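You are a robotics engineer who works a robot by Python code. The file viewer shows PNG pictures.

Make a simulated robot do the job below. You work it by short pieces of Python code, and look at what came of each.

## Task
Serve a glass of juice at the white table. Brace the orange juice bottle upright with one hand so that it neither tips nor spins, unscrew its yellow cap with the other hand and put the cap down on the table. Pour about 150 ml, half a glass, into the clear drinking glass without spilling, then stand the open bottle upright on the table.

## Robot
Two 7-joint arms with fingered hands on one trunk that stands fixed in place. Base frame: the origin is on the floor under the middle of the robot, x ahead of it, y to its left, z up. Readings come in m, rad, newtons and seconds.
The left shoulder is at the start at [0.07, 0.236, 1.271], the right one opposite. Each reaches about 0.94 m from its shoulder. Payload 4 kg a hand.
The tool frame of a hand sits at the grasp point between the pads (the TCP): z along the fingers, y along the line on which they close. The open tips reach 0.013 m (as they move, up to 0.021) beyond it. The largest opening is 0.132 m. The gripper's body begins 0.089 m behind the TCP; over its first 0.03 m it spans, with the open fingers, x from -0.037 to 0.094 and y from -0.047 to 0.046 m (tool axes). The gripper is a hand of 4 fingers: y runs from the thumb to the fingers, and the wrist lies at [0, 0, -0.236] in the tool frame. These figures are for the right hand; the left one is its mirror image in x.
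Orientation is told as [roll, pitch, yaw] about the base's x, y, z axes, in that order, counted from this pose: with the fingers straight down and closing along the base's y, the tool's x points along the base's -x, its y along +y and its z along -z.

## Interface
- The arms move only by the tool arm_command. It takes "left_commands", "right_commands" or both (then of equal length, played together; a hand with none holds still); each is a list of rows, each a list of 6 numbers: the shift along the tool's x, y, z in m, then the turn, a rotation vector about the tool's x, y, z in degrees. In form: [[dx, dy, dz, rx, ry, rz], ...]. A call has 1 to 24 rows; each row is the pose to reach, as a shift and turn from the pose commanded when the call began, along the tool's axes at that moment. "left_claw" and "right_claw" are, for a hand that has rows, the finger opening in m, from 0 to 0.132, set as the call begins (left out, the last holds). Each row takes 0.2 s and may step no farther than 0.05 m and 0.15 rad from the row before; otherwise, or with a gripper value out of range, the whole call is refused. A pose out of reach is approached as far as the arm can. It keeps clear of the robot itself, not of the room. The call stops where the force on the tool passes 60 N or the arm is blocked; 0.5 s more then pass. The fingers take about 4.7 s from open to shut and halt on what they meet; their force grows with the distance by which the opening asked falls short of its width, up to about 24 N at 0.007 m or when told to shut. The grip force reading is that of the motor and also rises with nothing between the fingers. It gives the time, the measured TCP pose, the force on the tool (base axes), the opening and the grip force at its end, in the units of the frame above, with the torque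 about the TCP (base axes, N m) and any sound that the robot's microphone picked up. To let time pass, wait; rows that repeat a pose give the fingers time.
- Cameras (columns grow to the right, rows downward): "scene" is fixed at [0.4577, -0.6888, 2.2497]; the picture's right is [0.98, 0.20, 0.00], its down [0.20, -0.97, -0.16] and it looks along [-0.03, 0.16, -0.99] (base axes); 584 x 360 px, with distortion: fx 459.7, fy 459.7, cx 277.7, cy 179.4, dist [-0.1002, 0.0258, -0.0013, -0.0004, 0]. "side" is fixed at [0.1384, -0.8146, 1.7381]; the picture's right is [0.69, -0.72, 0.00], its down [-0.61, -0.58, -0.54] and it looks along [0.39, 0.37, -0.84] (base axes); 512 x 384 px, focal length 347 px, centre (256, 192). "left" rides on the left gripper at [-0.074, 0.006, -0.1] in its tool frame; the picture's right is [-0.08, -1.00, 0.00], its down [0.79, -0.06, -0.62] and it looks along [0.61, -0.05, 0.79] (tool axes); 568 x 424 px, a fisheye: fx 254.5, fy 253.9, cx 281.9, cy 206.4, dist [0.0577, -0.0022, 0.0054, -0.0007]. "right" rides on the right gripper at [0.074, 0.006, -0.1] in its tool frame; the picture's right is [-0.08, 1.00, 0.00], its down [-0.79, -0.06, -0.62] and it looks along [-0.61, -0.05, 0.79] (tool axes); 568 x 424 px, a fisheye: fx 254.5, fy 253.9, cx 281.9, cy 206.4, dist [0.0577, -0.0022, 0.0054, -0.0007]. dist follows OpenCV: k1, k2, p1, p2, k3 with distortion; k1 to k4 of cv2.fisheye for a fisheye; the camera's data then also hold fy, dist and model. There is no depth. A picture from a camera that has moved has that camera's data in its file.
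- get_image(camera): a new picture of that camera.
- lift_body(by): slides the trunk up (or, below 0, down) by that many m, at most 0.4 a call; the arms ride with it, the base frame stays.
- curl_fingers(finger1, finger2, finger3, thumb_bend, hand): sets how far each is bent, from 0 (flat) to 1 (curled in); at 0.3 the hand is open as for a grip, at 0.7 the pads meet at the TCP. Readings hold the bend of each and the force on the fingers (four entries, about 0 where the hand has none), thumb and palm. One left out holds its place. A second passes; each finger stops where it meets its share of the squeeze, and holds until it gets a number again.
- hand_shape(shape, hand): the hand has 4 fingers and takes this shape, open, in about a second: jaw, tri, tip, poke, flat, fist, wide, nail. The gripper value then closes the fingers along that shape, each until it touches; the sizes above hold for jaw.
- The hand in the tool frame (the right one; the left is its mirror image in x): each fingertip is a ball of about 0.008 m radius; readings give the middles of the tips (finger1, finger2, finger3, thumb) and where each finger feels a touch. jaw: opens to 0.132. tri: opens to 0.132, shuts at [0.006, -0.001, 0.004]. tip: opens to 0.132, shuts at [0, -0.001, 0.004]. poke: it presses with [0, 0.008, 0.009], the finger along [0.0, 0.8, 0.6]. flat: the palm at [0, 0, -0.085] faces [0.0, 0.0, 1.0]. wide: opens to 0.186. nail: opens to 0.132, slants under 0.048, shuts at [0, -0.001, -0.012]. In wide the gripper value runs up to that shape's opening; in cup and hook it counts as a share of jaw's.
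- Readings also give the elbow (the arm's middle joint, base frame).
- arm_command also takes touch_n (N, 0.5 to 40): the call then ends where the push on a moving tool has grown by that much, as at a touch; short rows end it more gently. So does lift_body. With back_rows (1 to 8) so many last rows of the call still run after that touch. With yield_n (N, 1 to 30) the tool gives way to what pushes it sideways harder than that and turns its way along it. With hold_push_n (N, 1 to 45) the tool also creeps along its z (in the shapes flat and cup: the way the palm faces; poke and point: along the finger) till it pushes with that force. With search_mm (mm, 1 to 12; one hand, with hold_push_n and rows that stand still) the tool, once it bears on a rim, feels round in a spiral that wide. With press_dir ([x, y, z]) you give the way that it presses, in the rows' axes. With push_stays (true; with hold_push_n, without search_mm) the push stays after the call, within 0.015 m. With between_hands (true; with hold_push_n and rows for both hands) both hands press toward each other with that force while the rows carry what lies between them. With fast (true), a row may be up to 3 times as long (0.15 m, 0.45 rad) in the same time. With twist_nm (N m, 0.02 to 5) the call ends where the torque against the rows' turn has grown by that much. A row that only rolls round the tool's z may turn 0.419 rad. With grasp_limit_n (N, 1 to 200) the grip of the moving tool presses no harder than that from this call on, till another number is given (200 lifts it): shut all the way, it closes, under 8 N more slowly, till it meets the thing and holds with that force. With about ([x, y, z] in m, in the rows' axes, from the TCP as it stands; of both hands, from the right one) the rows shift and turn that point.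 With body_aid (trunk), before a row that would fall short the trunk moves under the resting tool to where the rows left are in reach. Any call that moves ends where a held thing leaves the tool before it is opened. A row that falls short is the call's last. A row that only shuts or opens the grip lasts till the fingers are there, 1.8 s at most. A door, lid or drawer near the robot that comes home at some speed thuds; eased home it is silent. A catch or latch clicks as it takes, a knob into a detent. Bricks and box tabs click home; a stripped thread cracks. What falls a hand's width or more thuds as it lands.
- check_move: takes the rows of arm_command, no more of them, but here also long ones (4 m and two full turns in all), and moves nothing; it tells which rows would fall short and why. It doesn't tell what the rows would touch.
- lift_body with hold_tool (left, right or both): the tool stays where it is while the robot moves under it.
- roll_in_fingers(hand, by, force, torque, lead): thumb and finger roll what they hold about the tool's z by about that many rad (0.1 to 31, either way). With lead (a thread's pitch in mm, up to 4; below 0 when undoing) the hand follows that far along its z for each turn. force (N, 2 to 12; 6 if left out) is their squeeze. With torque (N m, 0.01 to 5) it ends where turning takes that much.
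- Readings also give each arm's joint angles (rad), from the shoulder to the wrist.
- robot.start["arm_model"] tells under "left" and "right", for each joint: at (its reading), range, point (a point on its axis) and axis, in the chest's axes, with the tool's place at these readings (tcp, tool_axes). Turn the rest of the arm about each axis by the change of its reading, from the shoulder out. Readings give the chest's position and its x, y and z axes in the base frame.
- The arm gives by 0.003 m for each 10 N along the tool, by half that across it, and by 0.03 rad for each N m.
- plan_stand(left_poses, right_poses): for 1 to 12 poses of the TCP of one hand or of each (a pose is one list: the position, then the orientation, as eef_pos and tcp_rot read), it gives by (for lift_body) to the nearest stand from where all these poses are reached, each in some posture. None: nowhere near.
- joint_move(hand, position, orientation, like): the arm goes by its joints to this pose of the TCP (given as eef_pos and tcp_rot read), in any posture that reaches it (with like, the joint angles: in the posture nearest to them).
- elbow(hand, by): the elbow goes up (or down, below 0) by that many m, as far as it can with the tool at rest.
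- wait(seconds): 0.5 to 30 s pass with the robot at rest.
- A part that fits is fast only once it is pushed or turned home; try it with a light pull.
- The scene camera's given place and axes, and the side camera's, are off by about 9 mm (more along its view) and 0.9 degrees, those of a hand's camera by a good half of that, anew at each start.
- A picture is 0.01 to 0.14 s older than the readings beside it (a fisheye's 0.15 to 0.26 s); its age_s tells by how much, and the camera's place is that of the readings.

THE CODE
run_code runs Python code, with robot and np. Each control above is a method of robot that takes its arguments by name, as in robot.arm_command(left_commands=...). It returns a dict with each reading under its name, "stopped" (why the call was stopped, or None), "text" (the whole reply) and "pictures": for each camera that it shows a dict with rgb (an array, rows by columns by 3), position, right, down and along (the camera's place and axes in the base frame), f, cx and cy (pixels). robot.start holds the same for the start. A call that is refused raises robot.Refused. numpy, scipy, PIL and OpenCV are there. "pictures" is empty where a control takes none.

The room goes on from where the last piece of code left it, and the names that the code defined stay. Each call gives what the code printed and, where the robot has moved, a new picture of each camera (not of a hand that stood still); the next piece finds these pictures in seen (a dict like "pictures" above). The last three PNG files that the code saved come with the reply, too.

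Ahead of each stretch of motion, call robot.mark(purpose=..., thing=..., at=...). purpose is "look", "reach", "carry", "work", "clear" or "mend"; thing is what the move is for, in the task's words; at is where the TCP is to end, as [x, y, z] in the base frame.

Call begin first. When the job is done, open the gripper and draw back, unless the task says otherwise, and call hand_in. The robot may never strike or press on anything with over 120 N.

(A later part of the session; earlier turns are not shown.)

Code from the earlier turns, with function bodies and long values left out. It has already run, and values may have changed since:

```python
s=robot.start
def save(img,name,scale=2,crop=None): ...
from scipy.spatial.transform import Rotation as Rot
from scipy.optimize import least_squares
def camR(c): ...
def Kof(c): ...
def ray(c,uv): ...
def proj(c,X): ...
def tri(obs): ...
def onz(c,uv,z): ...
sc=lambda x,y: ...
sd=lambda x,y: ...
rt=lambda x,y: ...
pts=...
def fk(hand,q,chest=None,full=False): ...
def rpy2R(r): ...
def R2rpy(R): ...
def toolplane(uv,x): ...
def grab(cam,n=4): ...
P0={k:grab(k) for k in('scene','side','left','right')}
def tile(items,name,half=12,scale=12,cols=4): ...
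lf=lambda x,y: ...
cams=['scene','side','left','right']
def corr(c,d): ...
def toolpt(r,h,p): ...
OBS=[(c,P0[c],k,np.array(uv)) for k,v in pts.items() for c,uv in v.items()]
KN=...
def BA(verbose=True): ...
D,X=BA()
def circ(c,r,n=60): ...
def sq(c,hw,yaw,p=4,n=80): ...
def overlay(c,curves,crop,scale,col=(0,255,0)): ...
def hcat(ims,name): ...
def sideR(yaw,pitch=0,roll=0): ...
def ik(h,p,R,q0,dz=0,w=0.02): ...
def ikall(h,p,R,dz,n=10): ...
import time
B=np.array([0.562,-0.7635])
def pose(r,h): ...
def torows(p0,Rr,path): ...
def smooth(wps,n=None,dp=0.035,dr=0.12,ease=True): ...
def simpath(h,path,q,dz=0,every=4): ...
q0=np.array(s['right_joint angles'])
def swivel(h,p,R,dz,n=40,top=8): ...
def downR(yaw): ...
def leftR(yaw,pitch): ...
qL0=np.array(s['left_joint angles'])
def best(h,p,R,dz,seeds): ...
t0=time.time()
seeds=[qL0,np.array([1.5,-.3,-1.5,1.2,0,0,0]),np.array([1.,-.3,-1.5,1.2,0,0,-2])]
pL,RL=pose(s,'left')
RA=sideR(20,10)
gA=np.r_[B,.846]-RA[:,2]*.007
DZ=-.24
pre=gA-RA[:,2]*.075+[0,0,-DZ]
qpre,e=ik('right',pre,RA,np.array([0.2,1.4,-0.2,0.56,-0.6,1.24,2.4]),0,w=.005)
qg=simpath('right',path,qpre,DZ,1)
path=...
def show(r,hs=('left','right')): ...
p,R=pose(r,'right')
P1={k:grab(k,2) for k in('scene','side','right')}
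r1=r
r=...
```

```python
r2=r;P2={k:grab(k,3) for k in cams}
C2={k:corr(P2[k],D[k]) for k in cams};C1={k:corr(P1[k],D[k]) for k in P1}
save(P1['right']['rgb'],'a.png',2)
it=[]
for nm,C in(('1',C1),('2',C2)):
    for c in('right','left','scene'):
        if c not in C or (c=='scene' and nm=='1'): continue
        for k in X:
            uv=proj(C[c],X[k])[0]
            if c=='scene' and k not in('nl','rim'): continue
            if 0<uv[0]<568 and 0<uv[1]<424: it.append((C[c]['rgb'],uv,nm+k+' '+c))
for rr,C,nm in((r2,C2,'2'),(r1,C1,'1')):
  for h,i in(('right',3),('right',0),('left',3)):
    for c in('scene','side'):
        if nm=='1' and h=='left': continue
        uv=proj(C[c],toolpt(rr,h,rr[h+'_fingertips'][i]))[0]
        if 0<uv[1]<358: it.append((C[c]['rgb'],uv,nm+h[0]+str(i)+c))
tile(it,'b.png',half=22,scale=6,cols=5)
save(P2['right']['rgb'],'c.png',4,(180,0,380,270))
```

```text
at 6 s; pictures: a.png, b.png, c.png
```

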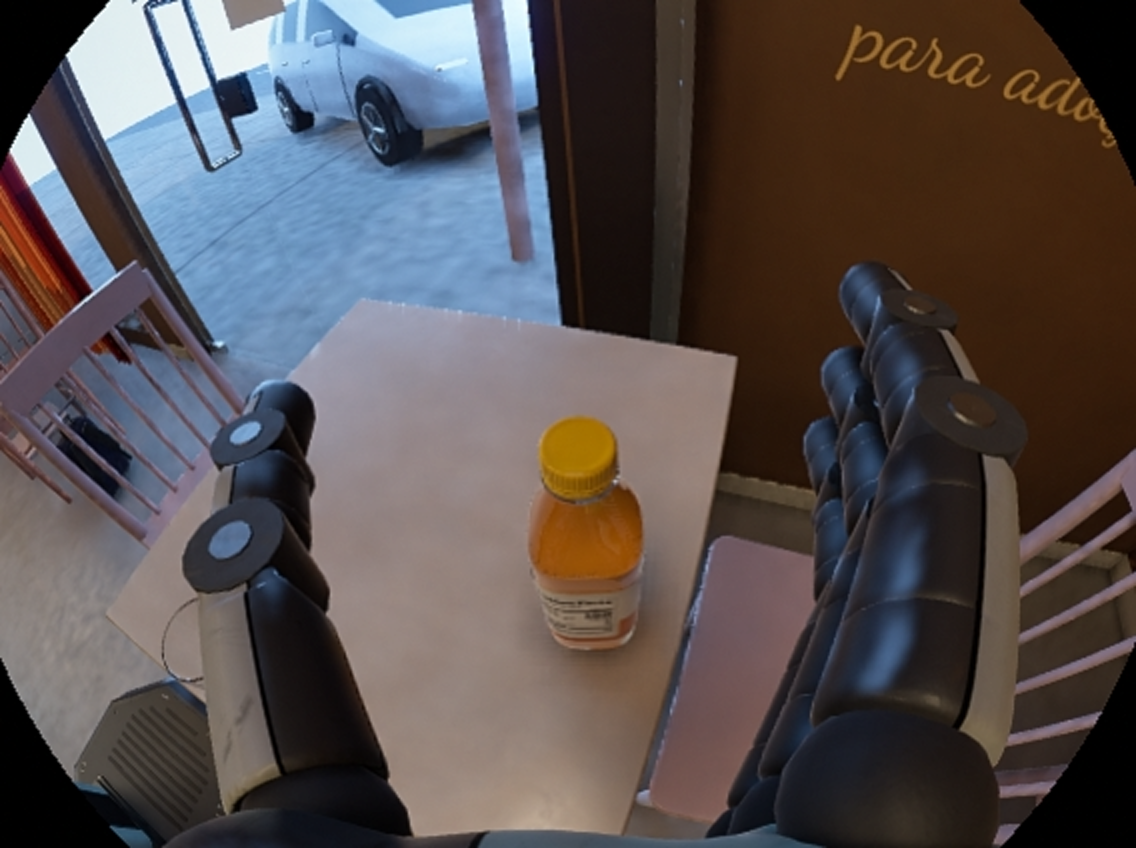

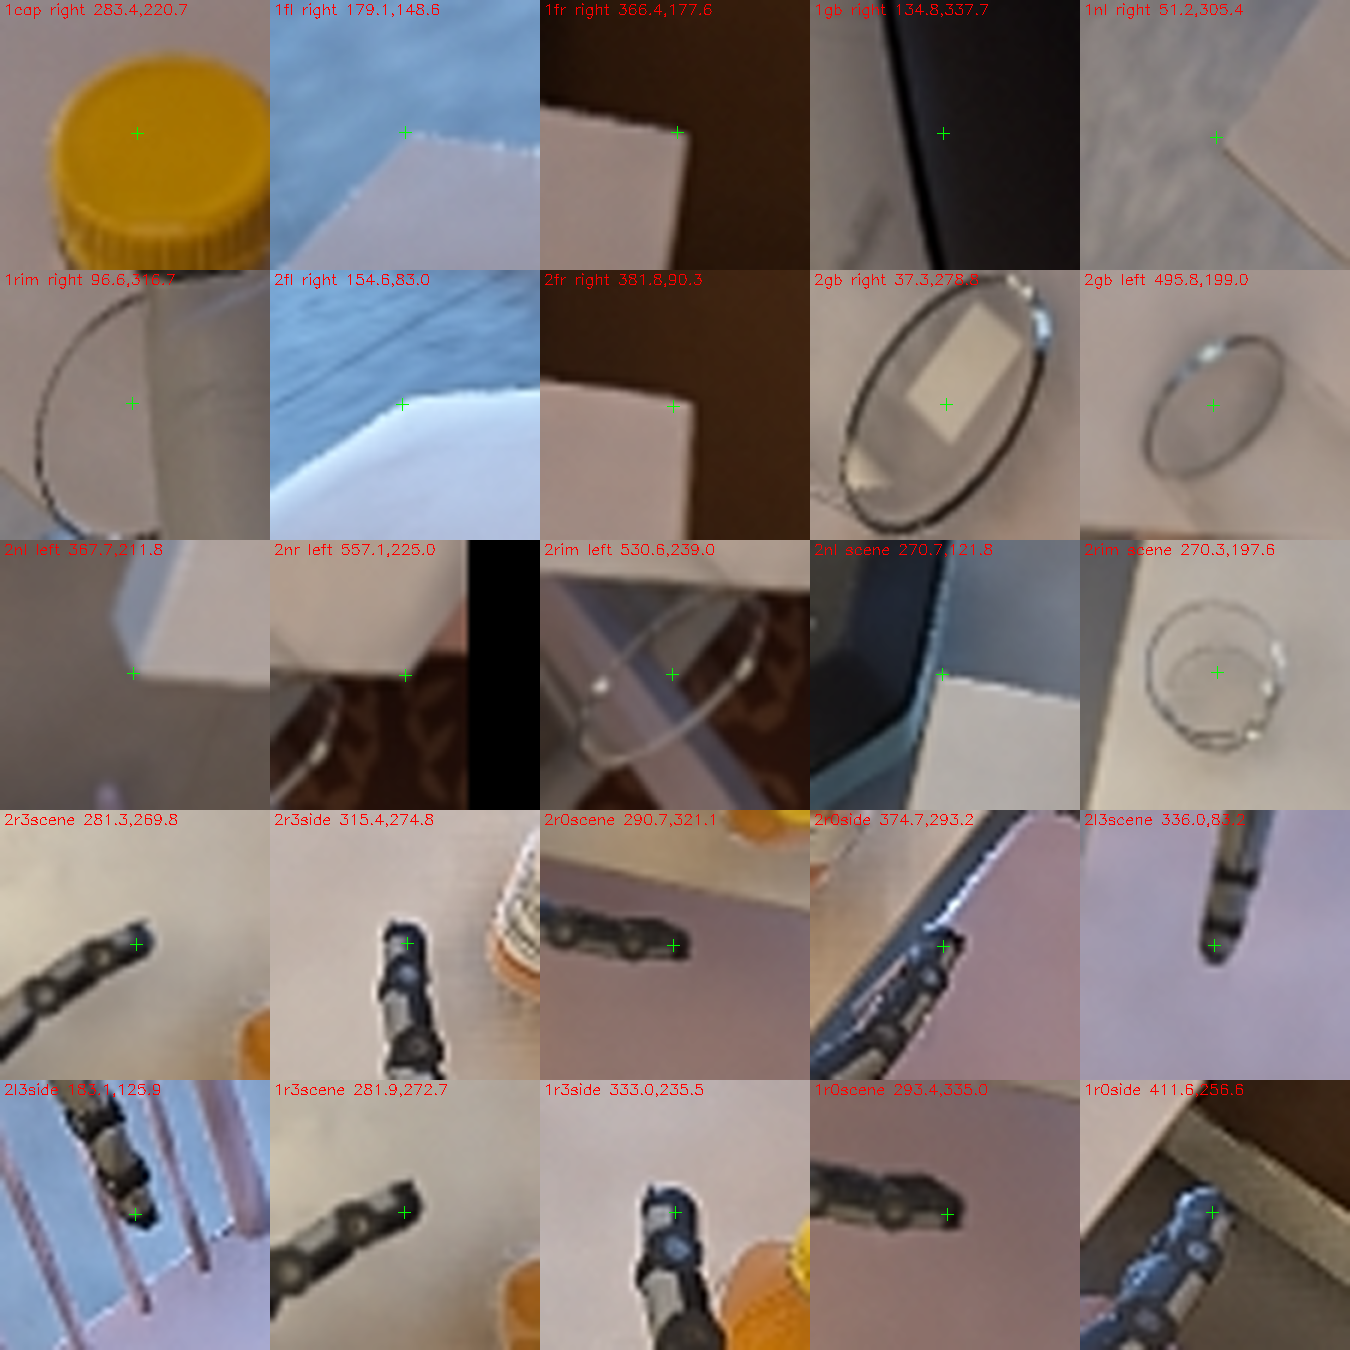

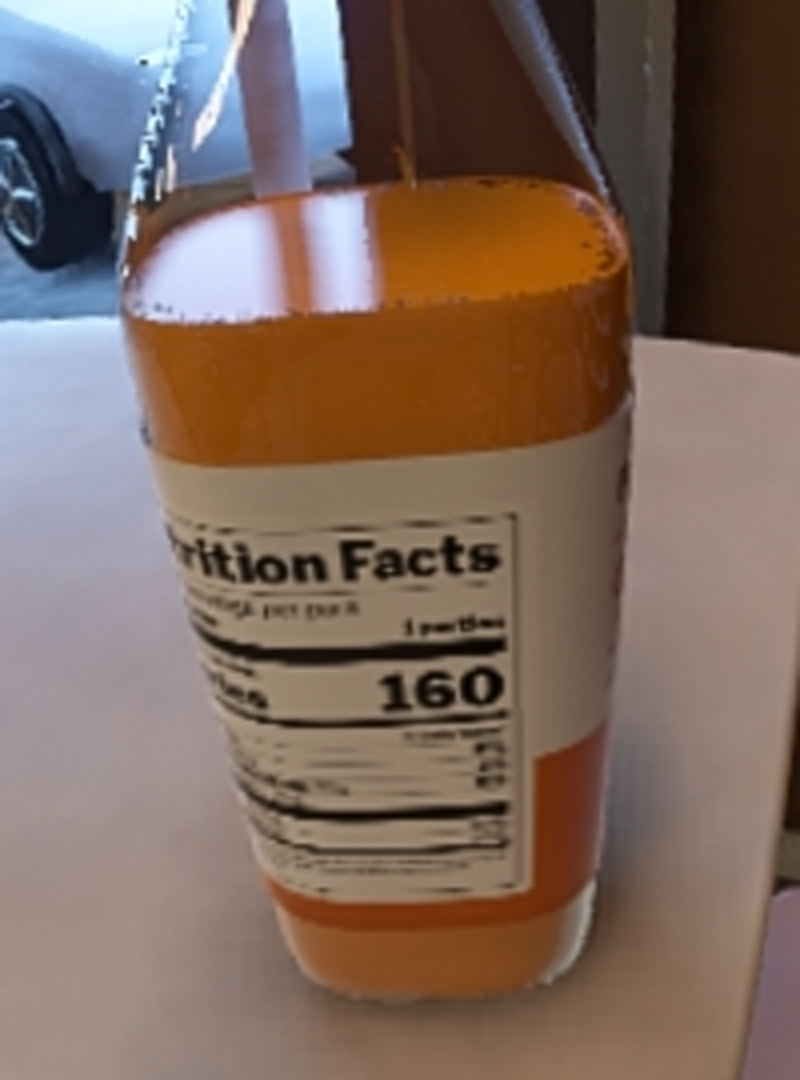

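```python
def addobs(c,P_,n,uv): OBS.append((c,P_[c],n,np.array(uv,float)))
addobs('right',P1,'cap',(288.8,223.0))
addobs('right',P1,'fl',(179.9,148.9));addobs('right',P1,'fr',(368.5,178.0));addobs('right',P1,'nl',(52.0,306.2))
addobs('right',P2,'fl',(155.0,82.0));addobs('right',P2,'fr',(385.4,89.7));addobs('right',P2,'gb',(37.3,278.3))
addobs('left',P2,'gb',(495.9,199.1));addobs('left',P2,'nl',(368.2,212.0));addobs('left',P2,'nr',(557.5,225.0));addobs('left',P2,'rim',(530.8,239.6))
addobs('scene',P2,'nl',(270.6,121.7));addobs('scene',P2,'rim',(270.0,198.0))
for rr,P_,h,i,c,uv in[(r2,P2,'right',3,'scene',(281.6,269.2)),(r2,P2,'right',3,'side',(315.2,274.5)),(r2,P2,'left',3,'scene',(336.1,83.7)),(r2,P2,'left',3,'side',(184.3,126.0)),(r1,P1,'right',3,'scene',(282.0,271.5)),(r1,P1,'right',3,'side',(332.1,235.5))]:
    KN.append((c,P_[c],toolpt(rr,h,rr[h+'_fingertips'][i]),uv,.7))
D,X=BA()
def CC(P_): return {k:corr(P_[k],D[k]) for k in P_}
C0,C1,C2=CC(P0),CC(P1),CC(P2)
zt=X['nr'][2];B=X['cap']
cur=[circ(B,.0195),circ(B-[0,0,.018],.02)]+[sq([B[0],B[1],zt+h],.0355,np.radians(20)) for h in(0.008,.027,.123,.153)]
hcat([overlay(C1['right'],cur,(250,195,335,335),7),overlay(C2['right'],cur,(190,0,360,270),4)],'a.png')
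```

```text
cost 24.066663788122632 80
scene [ 0.0019 -0.0021 -0.0039  0.005  -0.0087  0.0025]
side [-0.0007  0.0003 -0.0091  0.0014  0.0031  0.0022]
left [ 0.0032  0.0031 -0.0037 -0.0037  0.0059 -0.0021]
right [ 0.0003 -0.0006  0.0057  0.0031 -0.0006  0.0013]
cap [ 0.5625 -0.7658  0.9797] [0.0016 0.0008 0.0024]
fl [ 0.9274 -0.2499  0.7507] [0.0018 0.0012 0.0016]
fr [ 0.9257 -0.8472  0.7507] [0.002  0.0008 0.0015]
gb [ 0.3887 -0.5162  0.7558] [0.001  0.0008 0.0015]
nl [ 0.3319 -0.2481  0.7503] [0.0011 0.0011 0.0016]
nr [ 0.3297 -0.8445  0.7505] [0.0012 0.001  0.0016]
rim [ 0.3887 -0.5164  0.8682] [0.001  0.0007 0.0017]
at 6 s; pictures: a.png
```

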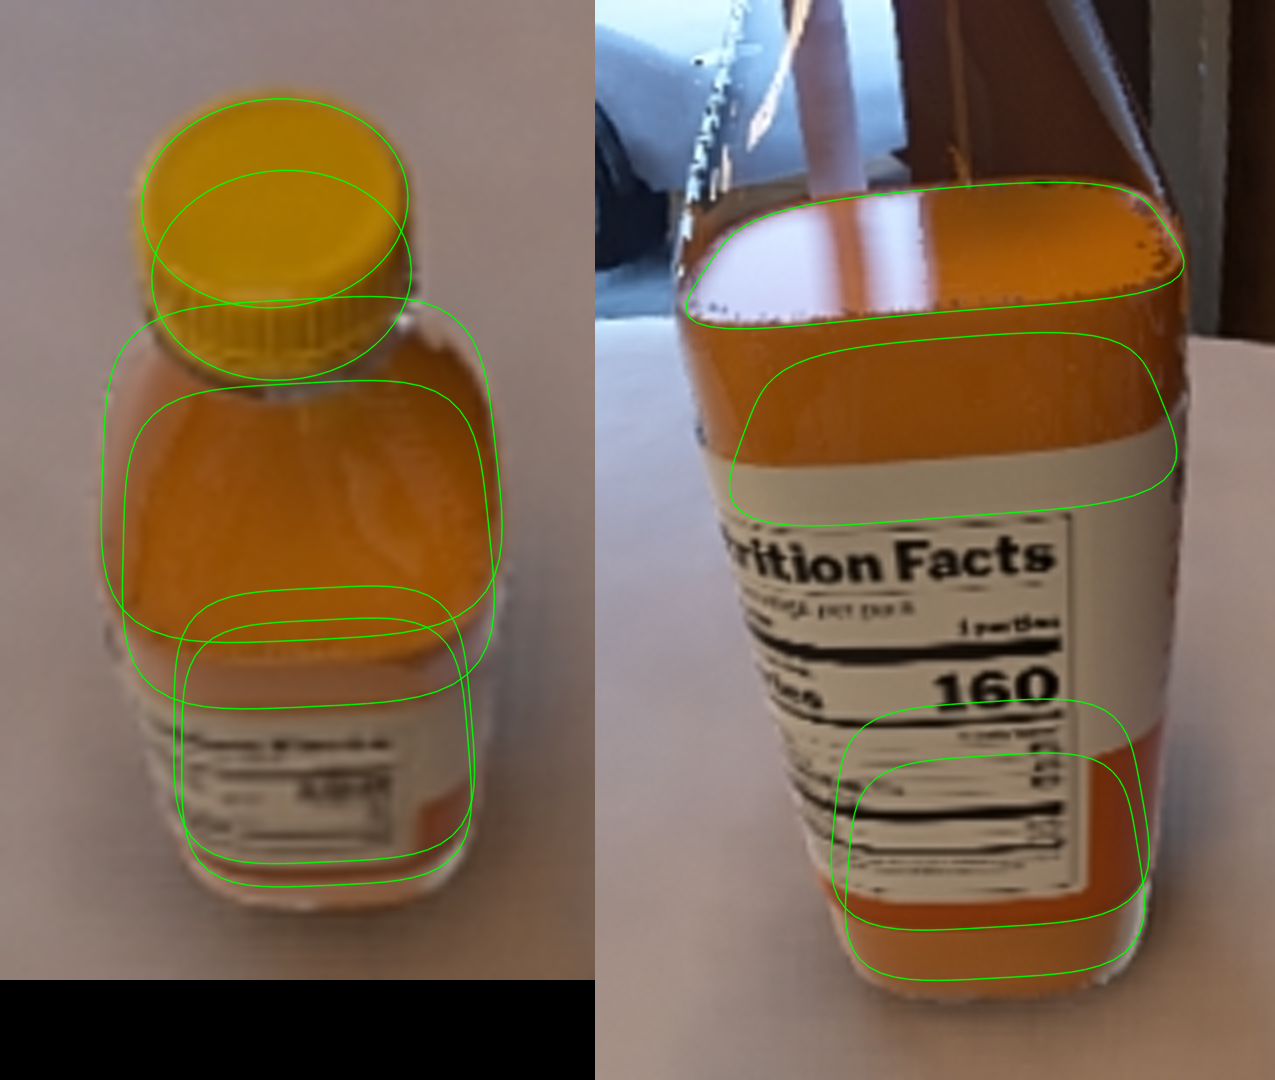

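```python
c2=lambda x,y:(180+(x+.5)/4-.5,(y+.5)/4-.5)
c1=lambda x,y:(250+(x+.5)/7-.5,195+(y+.5)/7-.5)
c0=lambda x,y:(85+(x+.5)/6-.5,125+(y+.5)/6-.5)
E={'top':[(C2['right'],[c2(*a) for a in[(141,432),(160,458),(220,466),(320,464),(420,458),(520,449),(590,434),(622,416),(635,392)]]),
          (C0['right'],[c0(*a) for a in[(260,294),(310,270),(350,283),(400,335),(440,383),(460,420)]]),(C1['right'],[c1(*a) for a in[(108,620),(160,700),(300,715),(420,700),(508,600)]])],
   'bot':[(C2['right'],[c2(*a) for a in[(262,880),(285,918),(360,929),(460,930),(540,921),(585,895),(598,860)]]),(C0['right'],[c0(*a) for a in[(430,120),(470,102),(510,125),(550,180),(580,230)]])],
   'liq':[(C2['right'],[c2(*a) for a in[(125,300),(160,320),(260,320),(380,310),(500,299),(590,284),(623,250),(590,200),(500,180),(380,186),(260,200),(180,225),(145,260)]])]}
from scipy.spatial import cKDTree
def res(x):
    o=[]
    for k,h,hw in(('top',x[5],x[3]),('bot',x[6],x[3]),('liq',x[7],x[8])):
        cu=sq([x[0],x[1],zt+h],hw,x[2],x[4],1500)
        for c,uv in E[k]: o+=list(cKDTree(proj(c,cu)).query(np.array(uv))[0])
    return o
o=least_squares(res,[.561,-.766,.34,.037,3.7,.132,.027,.153,.035],x_scale=[.001,.001,.02,.001,.2,.001,.001,.001,.001],diff_step=1e-4);print(o.x,np.degrees(o.x[2]),np.sqrt(np.mean(o.fun**2)))
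bx=o.x
def onaxis(c,uv,xy):
    o_,d=ray(c,uv);t=(np.array(xy)-o_[:2])@d[:2]/(d[:2]@d[:2]);p=o_+t*d;return round(p[2]-zt,4),round(np.linalg.norm(p[:2]-xy),4)
for a in[(178,0),(150,110),(130,200),(119,280),(540,0),(585,100),(615,180),(632,260)]: print(a,onaxis(C2['right'],c2(*a),bx[:2]))
print('cap',onaxis(C1['right'],(288.8,223.0),bx[:2]),onaxis(C0['side'],pts['cap']['side'],bx[:2]))
cur=[circ([*bx[:2],.982],.020),circ([*bx[:2],.967],.0203),circ([*bx[:2],.963],.0203)]
hcat([overlay(C1['right'],[],(260,200,320,265),10),overlay(C1['right'],cur,(260,200,320,265),10)],'a.png')
```

```text
[ 0.5603 -0.7661  0.3338  0.0374  3.6327  0.1343  0.0309  0.1542  0.0353] 19.125132107852647 0.5851168724074266
(178, 0) (np.float64(0.1926), np.float64(0.023))
(150, 110) (np.float64(0.1782), np.float64(0.0293))
(130, 200) (np.float64(0.1662), np.float64(0.0345))
(119, 280) (np.float64(0.1551), np.float64(0.0385))
(540, 0) (np.float64(0.1877), np.float64(0.0256))
(585, 100) (np.float64(0.1737), np.float64(0.0314))
(615, 180) (np.float64(0.1623), np.float64(0.0356))
(632, 260) (np.float64(0.1504), np.float64(0.0383))
cap (np.float64(0.2317), np.float64(0.0007)) (np.float64(0.2358), np.float64(0.0007))
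at 6 s; pictures: a.png
```

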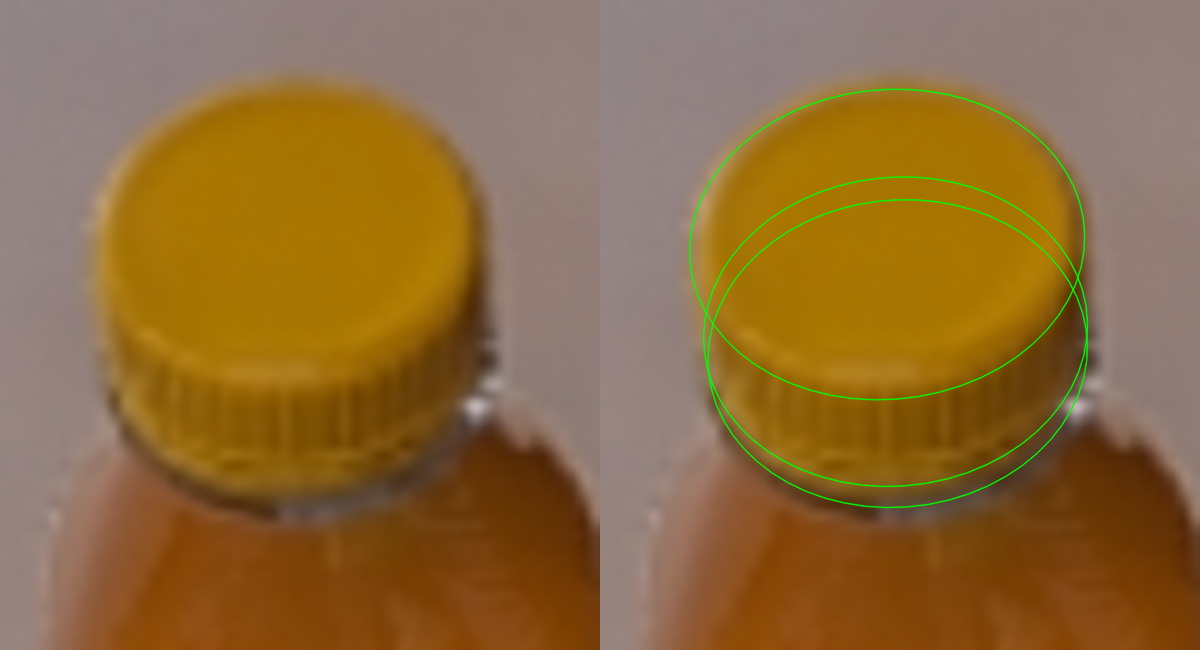

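```python
B0=bx[:2].copy();RA=sideR(19.2,10);gA=np.r_[B0,.840]-RA[:,2]*.009+RA[:,1]*.001
p,R=pose(r,'right')
path=smooth([(p,R),(gA,RA)],n=6)
rows=torows(p,R,path);print(robot.check_move(right_commands=rows)['text'])
r=robot.arm_command(right_commands=rows,right_claw=0.098);show(r,['right'])
if r['stopped'] is None:
    r=robot.arm_command(right_commands=[[0]*6]*3,right_claw=0.0);show(r,['right'])
print(gA,R2rpy(RA))
```

```text
every row is in reach
right fingertips at the last pose, as now bent (base frame): [[0.584, -0.836, 0.862], [0.58, -0.837, 0.84], [0.576, -0.839, 0.817], [0.531, -0.697, 0.84]]
t 8.0 stopped None chest z 1.03
right pos [0.554, -0.7724, 0.8401] rot [-0.03, 1.393, -2.836] F [0.1, -0.2, 0.3] T [0.04, -0.01, 0.0] w 0.0975 gf 0.0
   ff [0.1, 0.0, 0.1, 0.0, 0.1, 0.0] tips [[0.0235, 0.0557, 0.0064], [-0.0006, 0.0567, 0.0055], [-0.023, 0.0555, 0.0047], [0.0004, -0.0585, 0.0037]] q [0.367, 1.386, -0.365, 0.66, -0.508, 1.093, 2.515] elb [0.1231, -0.5743, 0.9706]
   right joints allow a turn about the tool's z of [0.873, -6.283]
t 10.6 stopped None chest z 1.03
right pos [0.5543, -0.7723, 0.8399] rot [-0.026, 1.392, -2.835] F [1.0, 0.2, -0.5] T [0.03, 0.0, -0.02] w 0.0666 gf 23.5
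   ff [8.0, 7.9, 8.0, 0.0, 24.0, 0.1] tips [[0.0225, 0.0393, 0.0049], [0.0, 0.0394, 0.0051], [-0.0227, 0.0388, 0.0049], [-0.0006, -0.0456, 0.0042]] q [0.365, 1.386, -0.363, 0.66, -0.51, 1.091, 2.513] elb [0.1231, -0.5743, 0.9706]
   left_mean force [-0.04, -0.1, 0.11]
   right_mean force [0.21, 0.1, -0.09]
   right_touch [[0.0235, 0.034, 0.005], [0.0001, 0.0331, 0.0058], [-0.0226, 0.0335, 0.0053], [0.0012, -0.0388, 0.0045]]
   right joints allow a turn about the tool's z of [0.873, -6.283]
[ 0.5522 -0.77    0.8416] [ 0.      1.3963 -2.8065]
at 11 s; pictures: scene, right, side
```

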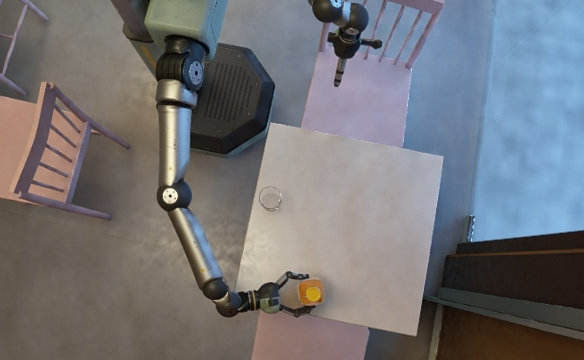

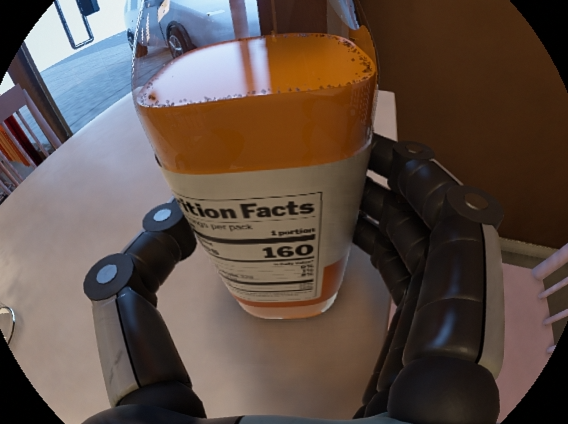

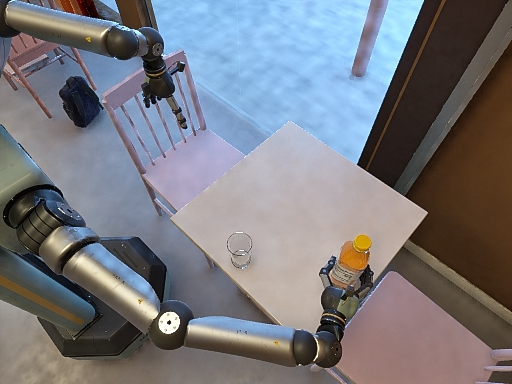

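```python
r3=r;P3={k:grab(k,3) for k in('scene','side','right')}
pG,RG=pose(r,'right')
for up in(.14,.17,.20):
  for tx,ty in[(.43,-.30),(.45,-.30)]:
    d=np.array([tx,ty])-B0
    path=smooth([(pG,RG),(pG+[d[0]*.45,d[1]*.6,.14-up],RG),(pG+[d[0]*.9,d[1]*.93,.09-up],RG),(pG+[d[0],d[1],-up],RG)],n=22)
    print(up,tx,ty,robot.check_move(right_commands=torows(pG,RG,path))['text'].split('\n')[0])
pL,RL=pose(r,'left')
for cx,cy,up,pitch in[(.43,-.30,.14,45),(.43,-.30,.17,45),(.45,-.30,.14,45),(.45,-.30,.17,45),(.43,-.30,.2,45),(.43,-.30,.17,35)]:
    c=np.array([cx,cy,.978-up])
    path=[(c+[0,.03,.03],leftR(-110,pitch))]+[(c,leftR(y,pitch)) for y in range(-150,-15,10)]
    print(cx,cy,up,pitch,robot.check_move(left_commands=torows(pL,RL,path))['text'].split('\n')[0])
```

```text
0.14 0.43 -0.3 every row is in reach
0.14 0.45 -0.3 every row is in reach
0.17 0.43 -0.3 every row is in reach
0.17 0.45 -0.3 every row is in reach
0.2 0.43 -0.3 every row is in reach
0.2 0.45 -0.3 every row is in reach
0.43 -0.3 0.14 45 left hand would fall short: row 2, 15 (row 2: joint 2, 7 at its end (1 is at the shoulder); short by 0.005 m and 0.07 rad; the last pose is in reach with the trunk moved by 0.2 m; with body_aid the robot looks for a place from which the rows are in reach)
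0.43 -0.3 0.17 45 left hand would fall short: row 2, 3, 14, 15 (row 2: the arm would meet the robot's body; short by 0.007 m and 0.105 rad; the last pose is in reach with the trunk moved by 0.15 m; with body_aid the robot looks for a place from which the rows are in reach)
0.45 -0.3 0.14 45 left hand would fall short: row 2, 3, 13, 15 (row 2: joint 2, 7 at its end (1 is at the shoulder); short by 0.007 m and 0.087 rad; the last pose is in reach with the trunk moved by 0.15 m; with body_aid the robot looks for a place from which the rows are in reach)
0.45 -0.3 0.17 45 left hand would fall short: row 2, 3, 15 (row 2: joint 2, 7 at its end (1 is at the shoulder); short by 0.008 m and 0.122 rad; the last pose is in reach with the trunk moved by 0.15 m; with body_aid the robot looks for a place from which the rows are in reach)
0.43 -0.3 0.2 45 left hand would fall short: row 2, 3, 15 (row 2: joint 2, 7 at its end (1 is at the shoulder); short by 0.009 m and 0.14 rad; the last pose is in reach with the trunk moved by 0.1 m; with body_aid the robot looks for a place from which the rows are in reach)
0.43 -0.3 0.17 35 left hand would fall short: row 15 (row 15: joint 2, 5 at its end (1 is at the shoulder); short by 0.002 m and 0.192 rad; another posture of the arm reaches the last pose; with body_aid the robot looks for a place from which the rows are in reach)
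at 11 s; pictures: scene, side
```

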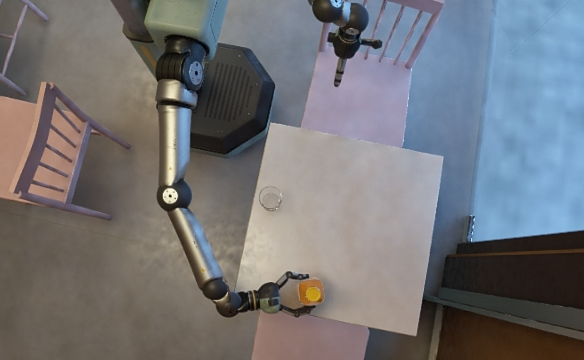

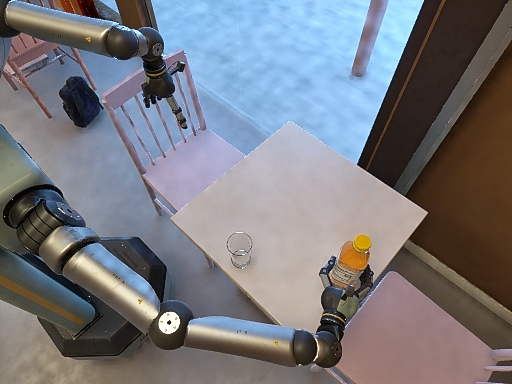

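```python
qL=np.array(r['left_joint angles'])
for cx,cy,up,pitch in[(.415,-.30,.14,45)]:
    c=np.array([cx,cy,.978]);dz=DZ+up
    for y in(-140,-110,-80,-45):
        print(y);swivel('left',c,leftR(y,pitch),dz,20,5)
    path=smooth([(pL+[0,0,up],RL),(c+[0,0,.04],leftR(-135,pitch))],dr=.14)+[(c,leftR(y,pitch)) for y in list(range(-135,-40,6))+list(range(-45,-140,-6))]
    simpath('left',path,qL,dz,3)
    for cp in[(.52,-.30),(.42,-.30)]:
        print(cp);swivel('left',np.array([*cp,.762]),leftR(-65,pitch),dz,20,3)
```

```text
-140
    [ 1.97 -0.37 -2.38  1.04  0.45  1.09 -2.93] elb [0.37 0.09 1.27] margin 0.03
-110
    [ 2.07 -0.15 -2.15  1.53 -0.02  0.5  -2.89] elb [0.38 0.16 1.32] margin 0.11
    [ 1.22 -0.2  -0.96  1.3  -1.44 -0.12  2.54] elb [0.39 0.14 1.07] margin 0.03
-80
    [ 1.85 -0.03 -1.75  1.77 -0.62 -0.11 -2.68] elb [0.41 0.19 1.26] margin 0.32
    [ 2.05 -0.09 -1.95  1.79 -0.38 -0.05 -2.53] elb [0.38 0.17 1.32] margin 0.31
    [ 1.64 -0.02 -1.55  1.75 -0.84 -0.2  -2.82] elb [0.42 0.2  1.2 ] margin 0.18
    [ 1.4  -0.05 -1.3   1.71 -1.1  -0.35 -2.97] elb [0.41 0.19 1.12] margin 0.03
-45
    [ 1.76 -0.28 -1.56  1.75 -1.23 -0.57 -1.95] elb [0.39 0.11 1.23] margin 0.12
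    [ 2.12 -0.33 -1.8   1.79 -0.91 -0.36 -1.75] elb [0.35 0.09 1.33] margin 0.07
    [ 0.64 -0.36 -1.24  1.82  0.63 -1.7   1.58] elb [0.27 0.09 0.92] margin 0.04
    [ 0.56 -0.36 -1.14  1.85  0.25 -1.68  1.83] elb [0.25 0.09 0.91] margin 0.04
    [ 0.72 -0.37 -1.32  1.78  0.98 -1.73  1.35] elb [0.28 0.08 0.94] margin 0.03
0 [ 2.48 -0.17 -2.17  1.32 -1.01  1.05 -1.66] err 0.000 elb [0.29 0.15 1.43] j5 [ 0.45 -0.08  1.39] wr [ 0.51 -0.08  1.35]
3 [ 2.43 -0.06 -2.04  1.47 -0.89  0.86 -1.8 ] err 0.000 elb [0.31 0.19 1.42] j5 [ 0.43 -0.06  1.38] wr [ 0.49 -0.08  1.33]
6 [ 2.35  0.01 -1.98  1.56 -0.74  0.74 -2.04] err 0.000 elb [0.33 0.21 1.41] j5 [ 0.43 -0.05  1.35] wr [ 0.48 -0.08  1.3 ]
9 [ 2.26  0.03 -1.96  1.58 -0.59  0.69 -2.33] err 0.000 elb [0.35 0.22 1.38] j5 [ 0.44 -0.04  1.33] wr [ 0.48 -0.08  1.28]
12 [ 2.18 -0.   -1.99  1.53 -0.42  0.73 -2.64] err 0.000 elb [0.36 0.21 1.36] j5 [ 0.46 -0.05  1.29] wr [ 0.5  -0.1   1.24]
15 [ 2.11 -0.1  -2.06  1.4  -0.21  0.85 -2.91] err 0.000 elb [0.37 0.17 1.33] j5 [ 0.48 -0.07  1.25] wr [ 0.51 -0.13  1.21]
18 [ 2.06 -0.27 -2.23  1.2   0.21  1.02 -2.97] err 0.000 elb [0.37 0.12 1.31] j5 [ 0.51 -0.1   1.21] wr [ 0.53 -0.18  1.19]
21 [ 2.05 -0.29 -2.33  1.25  0.31  0.86 -2.92] err 0.000 elb [0.37 0.11 1.3 ] j5 [ 0.5  -0.1   1.17] wr [ 0.52 -0.17  1.15]
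24 [ 2.15 -0.22 -2.29  1.52  0.19  0.51 -2.78] err 0.000 elb [0.36 0.14 1.34] j5 [ 0.46 -0.08  1.18] wr [ 0.47 -0.14  1.15]
27 [ 2.2  -0.17 -2.2   1.71  0.01  0.19 -2.58] err 0.000 elb [0.35 0.15 1.36] j5 [ 0.41 -0.07  1.19] wr [ 0.42 -0.13  1.15]
30 [ 2.23 -0.19 -2.09  1.82 -0.23 -0.09 -2.3 ] err 0.000 elb [0.35 0.14 1.36] j5 [ 0.36 -0.09  1.2 ] wr [ 0.37 -0.14  1.15]
33 [ 2.24 -0.27 -1.95  1.85 -0.56 -0.27 -1.94] err 0.000 elb [0.33 0.11 1.36] j5 [ 0.31 -0.12  1.21] wr [ 0.32 -0.16  1.15]
36 [ 2.21 -0.36 -1.85  1.8  -0.83 -0.32 -1.69] err 0.000 elb [0.33 0.09 1.35] j5 [ 0.27 -0.15  1.22] wr [ 0.3  -0.18  1.15]
39 [ 2.11 -0.19 -1.9   1.84 -0.58 -0.26 -2.16] err 0.000 elb [0.36 0.14 1.34] j5 [ 0.33 -0.11  1.21] wr [ 0.34 -0.15  1.15]
42 [ 2.04 -0.08 -1.94  1.79 -0.39 -0.04 -2.56] err 0.000 elb [0.38 0.18 1.32] j5 [ 0.38 -0.08  1.2 ] wr [ 0.39 -0.13  1.15]
45 [ 2.   -0.07 -2.    1.65 -0.25  0.28 -2.86] err 0.000 elb [0.39 0.18 1.3 ] j5 [ 0.43 -0.07  1.19] wr [ 0.44 -0.13  1.15]
48 [ 2.04 -0.18 -2.17  1.44  0.01  0.64 -2.97] err 0.000 elb [0.38 0.15 1.31] j5 [ 0.47 -0.09  1.18] wr [ 0.49 -0.15  1.15]
51 [ 2.   -0.32 -2.33  1.15  0.33  0.99 -2.97] err 0.000 elb [0.37 0.1  1.29] j5 [ 0.51 -0.11  1.17] wr [ 0.53 -0.18  1.15]
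(0.52, -0.3)
    [ 1.47 -0.17 -2.09  1.33 -0.32 -0.27 -2.84] elb [0.4  0.15 1.12] margin 0.16
    [ 0.34 -0.36 -0.6   1.31 -0.49 -1.03  1.61] elb [0.2  0.1  0.88] margin 0.04
    [ 1.71 -0.37 -2.45  1.35 -0.07 -0.21 -2.44] elb [0.39 0.09 1.19] margin 0.03
(0.42, -0.3)
    [ 1.5  -0.2  -2.12  1.61 -0.35 -0.52 -2.69] elb [0.4  0.14 1.13] margin 0.20
    [ 0.19 -0.22 -0.86  1.6  -0.4  -1.09  1.74] elb [0.15 0.14 0.85] margin 0.18
    [ 1.32 -0.11 -1.93  1.6  -0.46 -0.58 -2.91] elb [0.4  0.17 1.08] margin 0.09
at 11 s; pictures: none, as the robot has not moved
```

```python
B1=np.array([.417,-.297]);d=B1-B0
pB=pG+[d[0],d[1],0]
robot.mark(purpose='carry',thing='orange juice bottle',at=[float(v) for v in pB])
r=robot.lift_body(by=0.14);show(r)
r4=r;P4={k:grab(k,3) for k in('right',)}
hcat([P3['right']['rgb'],P4['right']['rgb']],'a.png')
```

```text
t 12.8 stopped None chest z 1.1699
left pos [0.5193, -0.0805, 1.1111] rot [0.003, 0.001, -0.002] F [-0.1, 0.7, -0.1] T [0.03, 0.04, 0.0] w 0.1318 gf 0.0
   ff [0.0, 0.0, 0.0, 0.0, 0.1, 0.0] tips [[-0.0225, 0.074, 0.0055], [-0.0004, 0.0741, 0.0052], [0.0231, 0.0743, 0.0044], [0.0, -0.0765, 0.0043]] q [2.496, -0.173, -2.182, 1.321, -1.023, 1.065, -1.634] elb [0.2872, 0.1501, 1.4295]
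right pos [0.5547, -0.7745, 0.9768] rot [-0.008, 1.393, -2.819] F [0.3, -0.5, -8.8] T [-0.05, 0.08, -0.01] w 0.0666 gf 23.9
   ff [7.9, 8.0, 8.2, 0.0, 23.9, 0.0] tips [[0.0225, 0.0393, 0.0049], [0.0, 0.0394, 0.0051], [-0.0227, 0.0388, 0.0049], [-0.0006, -0.0456, 0.0042]] q [0.349, 1.384, -0.344, 0.663, -0.515, 1.086, 2.503] elb [0.1234, -0.5769, 1.111]
   right_touch [[0.0229, 0.0341, 0.0052], [0.0001, 0.0342, 0.0059], [-0.0227, 0.034, 0.0052], [0.0, -0.0394, 0.0036]]
at 13 s; pictures: scene, right, left, side, a.png
```

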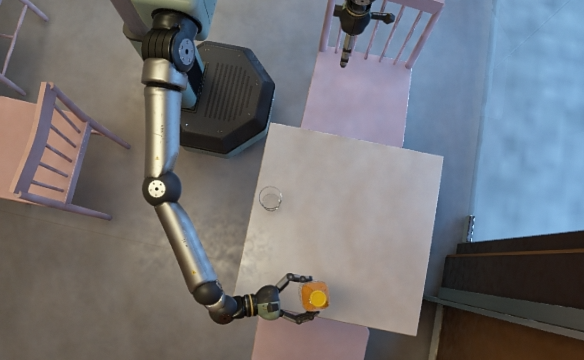

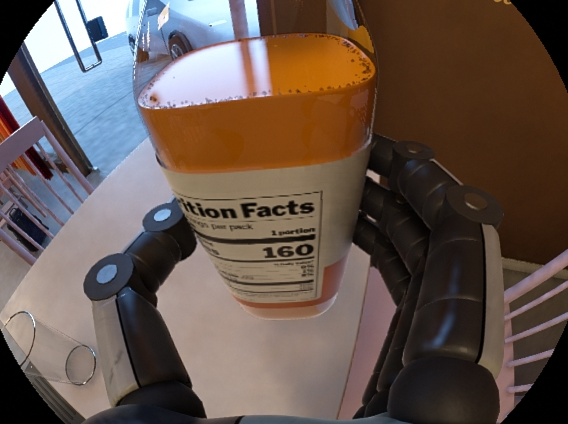

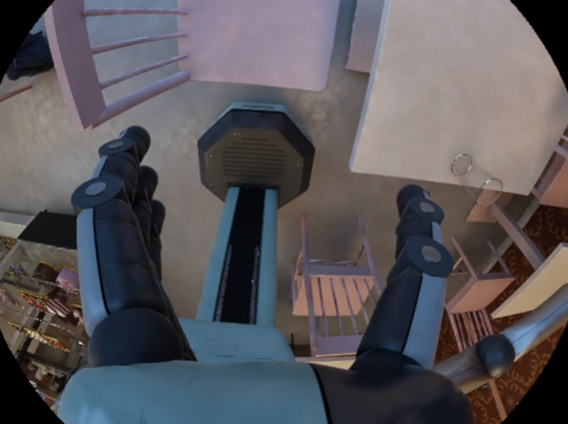

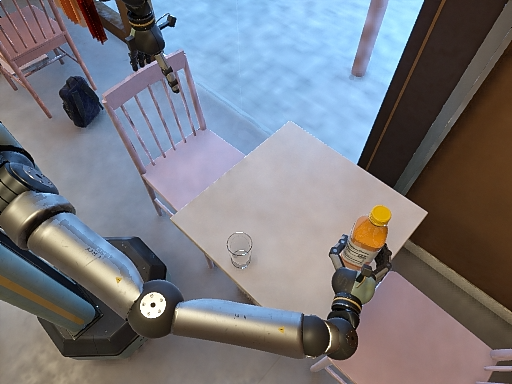

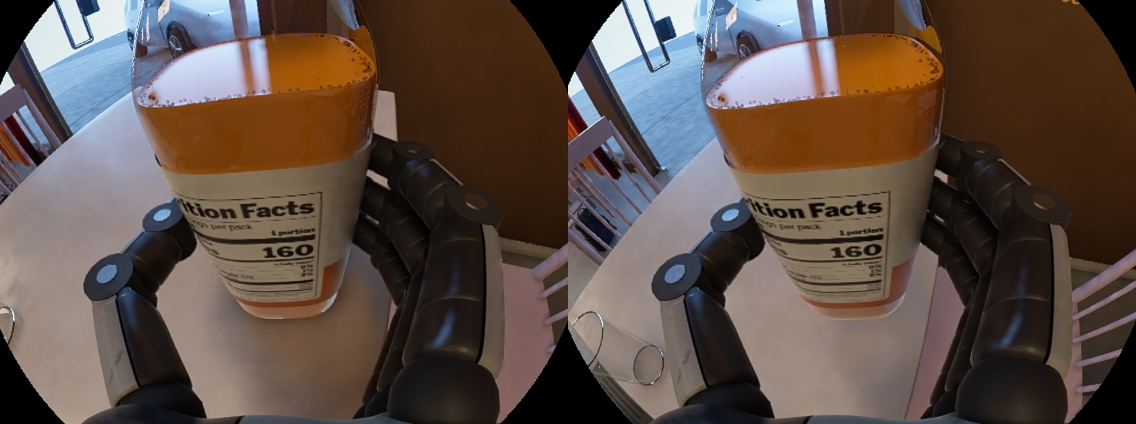

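```python
p,R=pose(r,'right');pl,Rl=pose(r,'left')
pathR=smooth([(p,R),(np.array([.495,-.53,.982]),RG),(np.array([.45,-.385,.955]),RG),(pB+[0.004,-.007,.055],RG),(pB+[0,0,.012],RG)],n=22)
RL1=leftR(-130,42);capc=np.r_[B1,.977]
preL=capc-RL1[:,2]*.10+[0,0,.01]
pathL=smooth([(pl,Rl),(preL,RL1)],n=22)
rowsR=torows(p,R,pathR);rowsL=torows(pl,Rl,pathL)
ck=robot.check_move(right_commands=rowsR,left_commands=rowsL)['text'];print(ck)
tipsL=np.array(r['left_fingertips'])
dmin=min(np.min(np.linalg.norm((tipsL@b[1].T+b[0])-(a[0]+[0.007,.005,.135]),axis=1)) for a,b in zip(pathR,pathL));print('min tip-cap distance',dmin)
if 'every row is in reach' in ck and dmin>.06:
    r=robot.arm_command(right_commands=rowsR,left_commands=rowsL);show(r)
```

```text
every row is in reach
left fingertips at the last pose, as now bent (base frame): [[0.506, -0.301, 1.069], [0.516, -0.289, 1.052], [0.526, -0.277, 1.035], [0.401, -0.192, 1.053]]
right fingertips at the last pose, as now bent (base frame): [[0.429, -0.332, 0.877], [0.425, -0.334, 0.855], [0.421, -0.335, 0.832], [0.396, -0.254, 0.855]]
min tip-cap distance 0.1106295203118307
t 18.6 stopped None chest z 1.1717
left pos [0.4613, -0.2392, 1.0561] rot [0.002, -0.837, -2.265] F [0.5, -0.3, -0.1] T [0.01, 0.0, -0.01] w 0.1318 gf 0.1
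   ff [0.0, 0.0, 0.0, 0.1, 0.0, 0.0] tips [[-0.0225, 0.074, 0.0055], [-0.0004, 0.0741, 0.0052], [0.0231, 0.0743, 0.0044], [0.0, -0.0765, 0.0043]] q [2.089, -0.086, -2.239, 1.269, 0.246, 1.056, -2.988] elb [0.3769, 0.1807, 1.3259]
right pos [0.4076, -0.2986, 0.8555] rot [-0.053, 1.395, -2.857] F [-0.6, 0.2, -10.5] T [-0.06, 0.07, -0.03] w 0.0661 gf 24.2
   ff [7.9, 8.0, 8.1, 0.0, 24.0, 0.0] tips [[0.0225, 0.0393, 0.0049], [0.0, 0.0394, 0.0051], [-0.0227, 0.0388, 0.0049], [-0.0006, -0.0456, 0.0042]] q [-0.586, -0.091, 0.792, 2.332, -1.059, 0.002, 1.981] elb [-0.1042, -0.2243, 0.8704]
   right_touch [[0.0226, 0.0338, 0.0054], [-0.0007, 0.033, 0.0057], [-0.023, 0.0332, 0.0062], [-0.0008, -0.039, 0.004]]
   left joints allow a turn about the tool's z of [0.349, -6.283]
   right joints allow a turn about the tool's z of [1.047, -5.061]
at 19 s; pictures: scene, right, left, side
```

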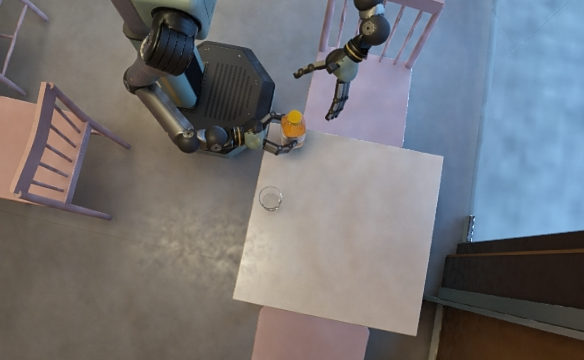

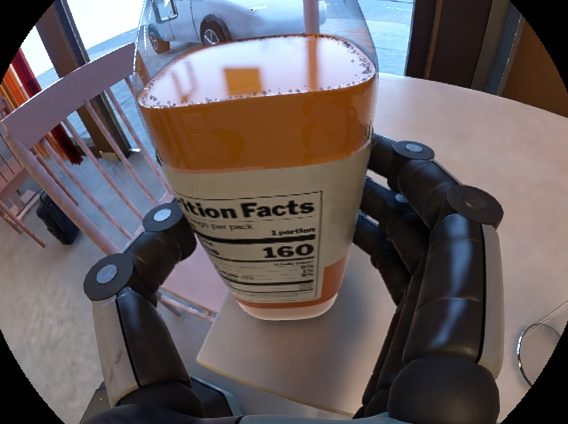

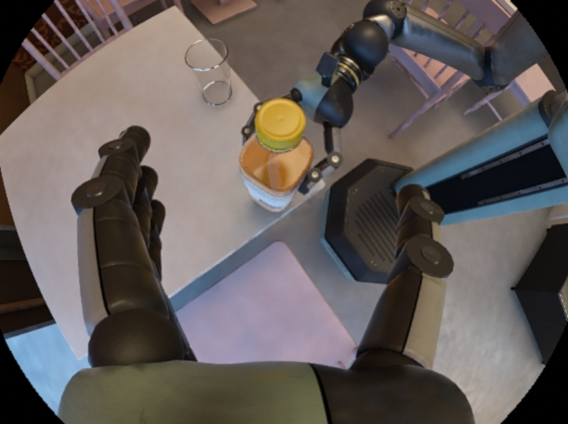

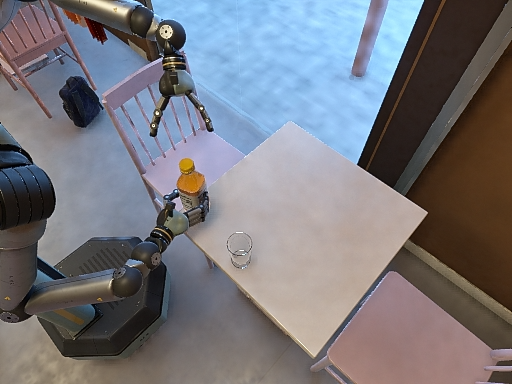

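```python
p,R=pose(r,'right')
path=[(p+[0,-.002,-.005],RG),(p+[0,-.003,-.010],RG),(p+[0,-.003,-.013],RG)]+[(p+[0,-.003,-.013-.0012*i],RG) for i in range(1,9)]
r=robot.arm_command(right_commands=torows(p,R,path),touch_n=7);show(r,['right'])
robot.mark(purpose='reach',thing='yellow cap',at=[.414,-.295,.977])
r=robot.hand_shape(shape='tip',hand='left');show(r)
```

```text
t 20.9 stopped stopped in row 9 (right hand): the force on the tool changed by as much as was asked; the commanded pose now lies on the row's line, as far along as the tool got chest z 1.1717
right pos [0.4071, -0.3029, 0.84] rot [-0.017, 1.392, -2.829] F [0.3, -1.0, -4.4] T [-0.03, -0.01, -0.02] w 0.0661 gf 24.4
   ff [8.1, 8.3, 8.2, 0.0, 23.8, 0.0] tips [[0.0225, 0.0393, 0.0049], [0.0, 0.0394, 0.0051], [-0.0227, 0.0388, 0.0049], [-0.0006, -0.0456, 0.0042]] q [-0.586, -0.099, 0.78, 2.288, -1.047, 0.007, 1.927] elb [-0.104, -0.2238, 0.8705]
   right_touch [[0.0229, 0.0349, 0.0049], [-0.0006, 0.034, 0.0056], [-0.023, 0.0341, 0.0061], [0.0002, -0.0386, 0.0038]]
   right joints allow a turn about the tool's z of [1.047, -5.061]
   stopped in row 9 (right hand) the force on the tool changed by as much as was asked; the commanded pose now lies on the row's line, as far along as the tool got
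t 21.8 stopped None chest z 1.1717
left pos [0.4629, -0.2386, 1.0557] rot [0.002, -0.835, -2.265] F [0.4, 0.7, -0.1] T [0.01, 0.0, -0.01] w 0.1319 gf 0.1
   ff [0.0, 0.0, 0.0, 0.1, 0.1, 0.1] tips [[-0.0225, 0.0941, -0.0045], [-0.0004, 0.0741, 0.0052], [0.0229, 0.0944, -0.0056], [0.0002, -0.076, 0.0031]] q [2.089, -0.086, -2.239, 1.267, 0.248, 1.058, -2.988] elb [0.3768, 0.184, 1.3278]
right pos [0.407, -0.3027, 0.84] rot [-0.012, 1.392, -2.825] F [-0.3, -1.3, -5.1] T [-0.07, 0.01, 0.0] w 0.0661 gf 24.5
   ff [8.3, 8.2, 8.3, 0.0, 23.7, 0.0] tips [[0.0225, 0.0393, 0.0049], [0.0, 0.0394, 0.0051], [-0.0227, 0.0388, 0.0049], [-0.0006, -0.0456, 0.0042]] q [-0.588, -0.101, 0.78, 2.288, -1.047, 0.009, 1.925] elb [-0.105, -0.2214, 0.8698]
   right_touch [[0.0233, 0.0338, 0.005], [-0.0004, 0.0334, 0.0061], [-0.0234, 0.0332, 0.006], [-0.0006, -0.0386, 0.0036]]
at 22 s; pictures: scene, right, side
```

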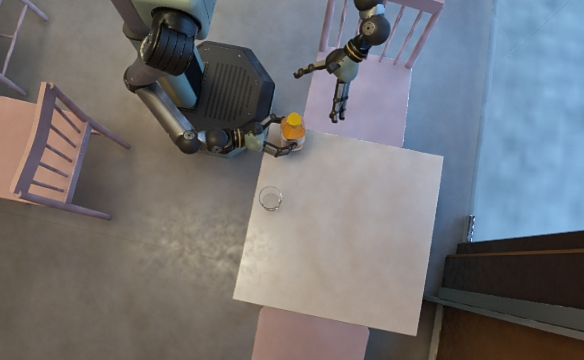

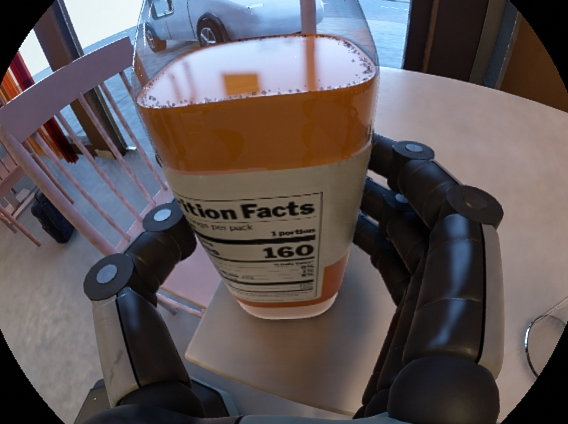

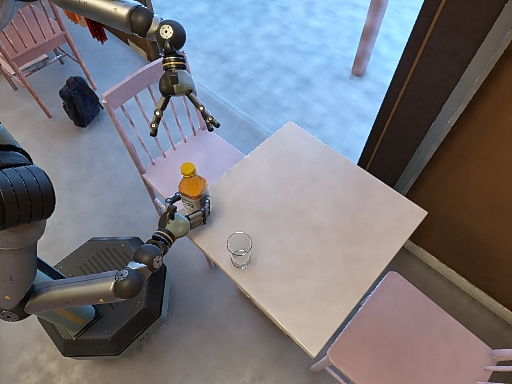

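```python
r5=r;P5={k:grab(k,3) for k in cams};C5=CC(P5)
capT=RG.T@(np.r_[B0,.984]-pG);print('cap top in right tool',capT)
p,R=pose(r,'right');cap=p+R@capT;print(cap)
cur=[circ(cap,.0195),circ(cap-[0,0,.016],.02)]
hcat([overlay(C5['left'],cur,(240,90,320,180),7),overlay(C5['side'],cur,(168,150,208,195),10),overlay(C5['scene'],cur,(278,100,313,145),10)],'a.png')
save(P5['left']['rgb'],'b.png',2)
it=[(C5['left']['rgb'],proj(C5['left'],X[k])[0],k) for k in('nr','rim','gb')]+[(C5['right']['rgb'],proj(C5['right'],X[k])[0],k) for k in('nl',)]
it+=[(C5['left']['rgb'],proj(C5['left'],toolpt(r,'left',r['left_fingertips'][i]))[0],'tip%d'%i) for i in range(4)]
tile(it,'c.png',half=27,scale=6,cols=4)
```

```text
cap top in right tool [ 0.1431 -0.0046 -0.0181]
[ 0.4129 -0.2962  0.9841]
at 22 s; pictures: a.png, b.png, c.png
```

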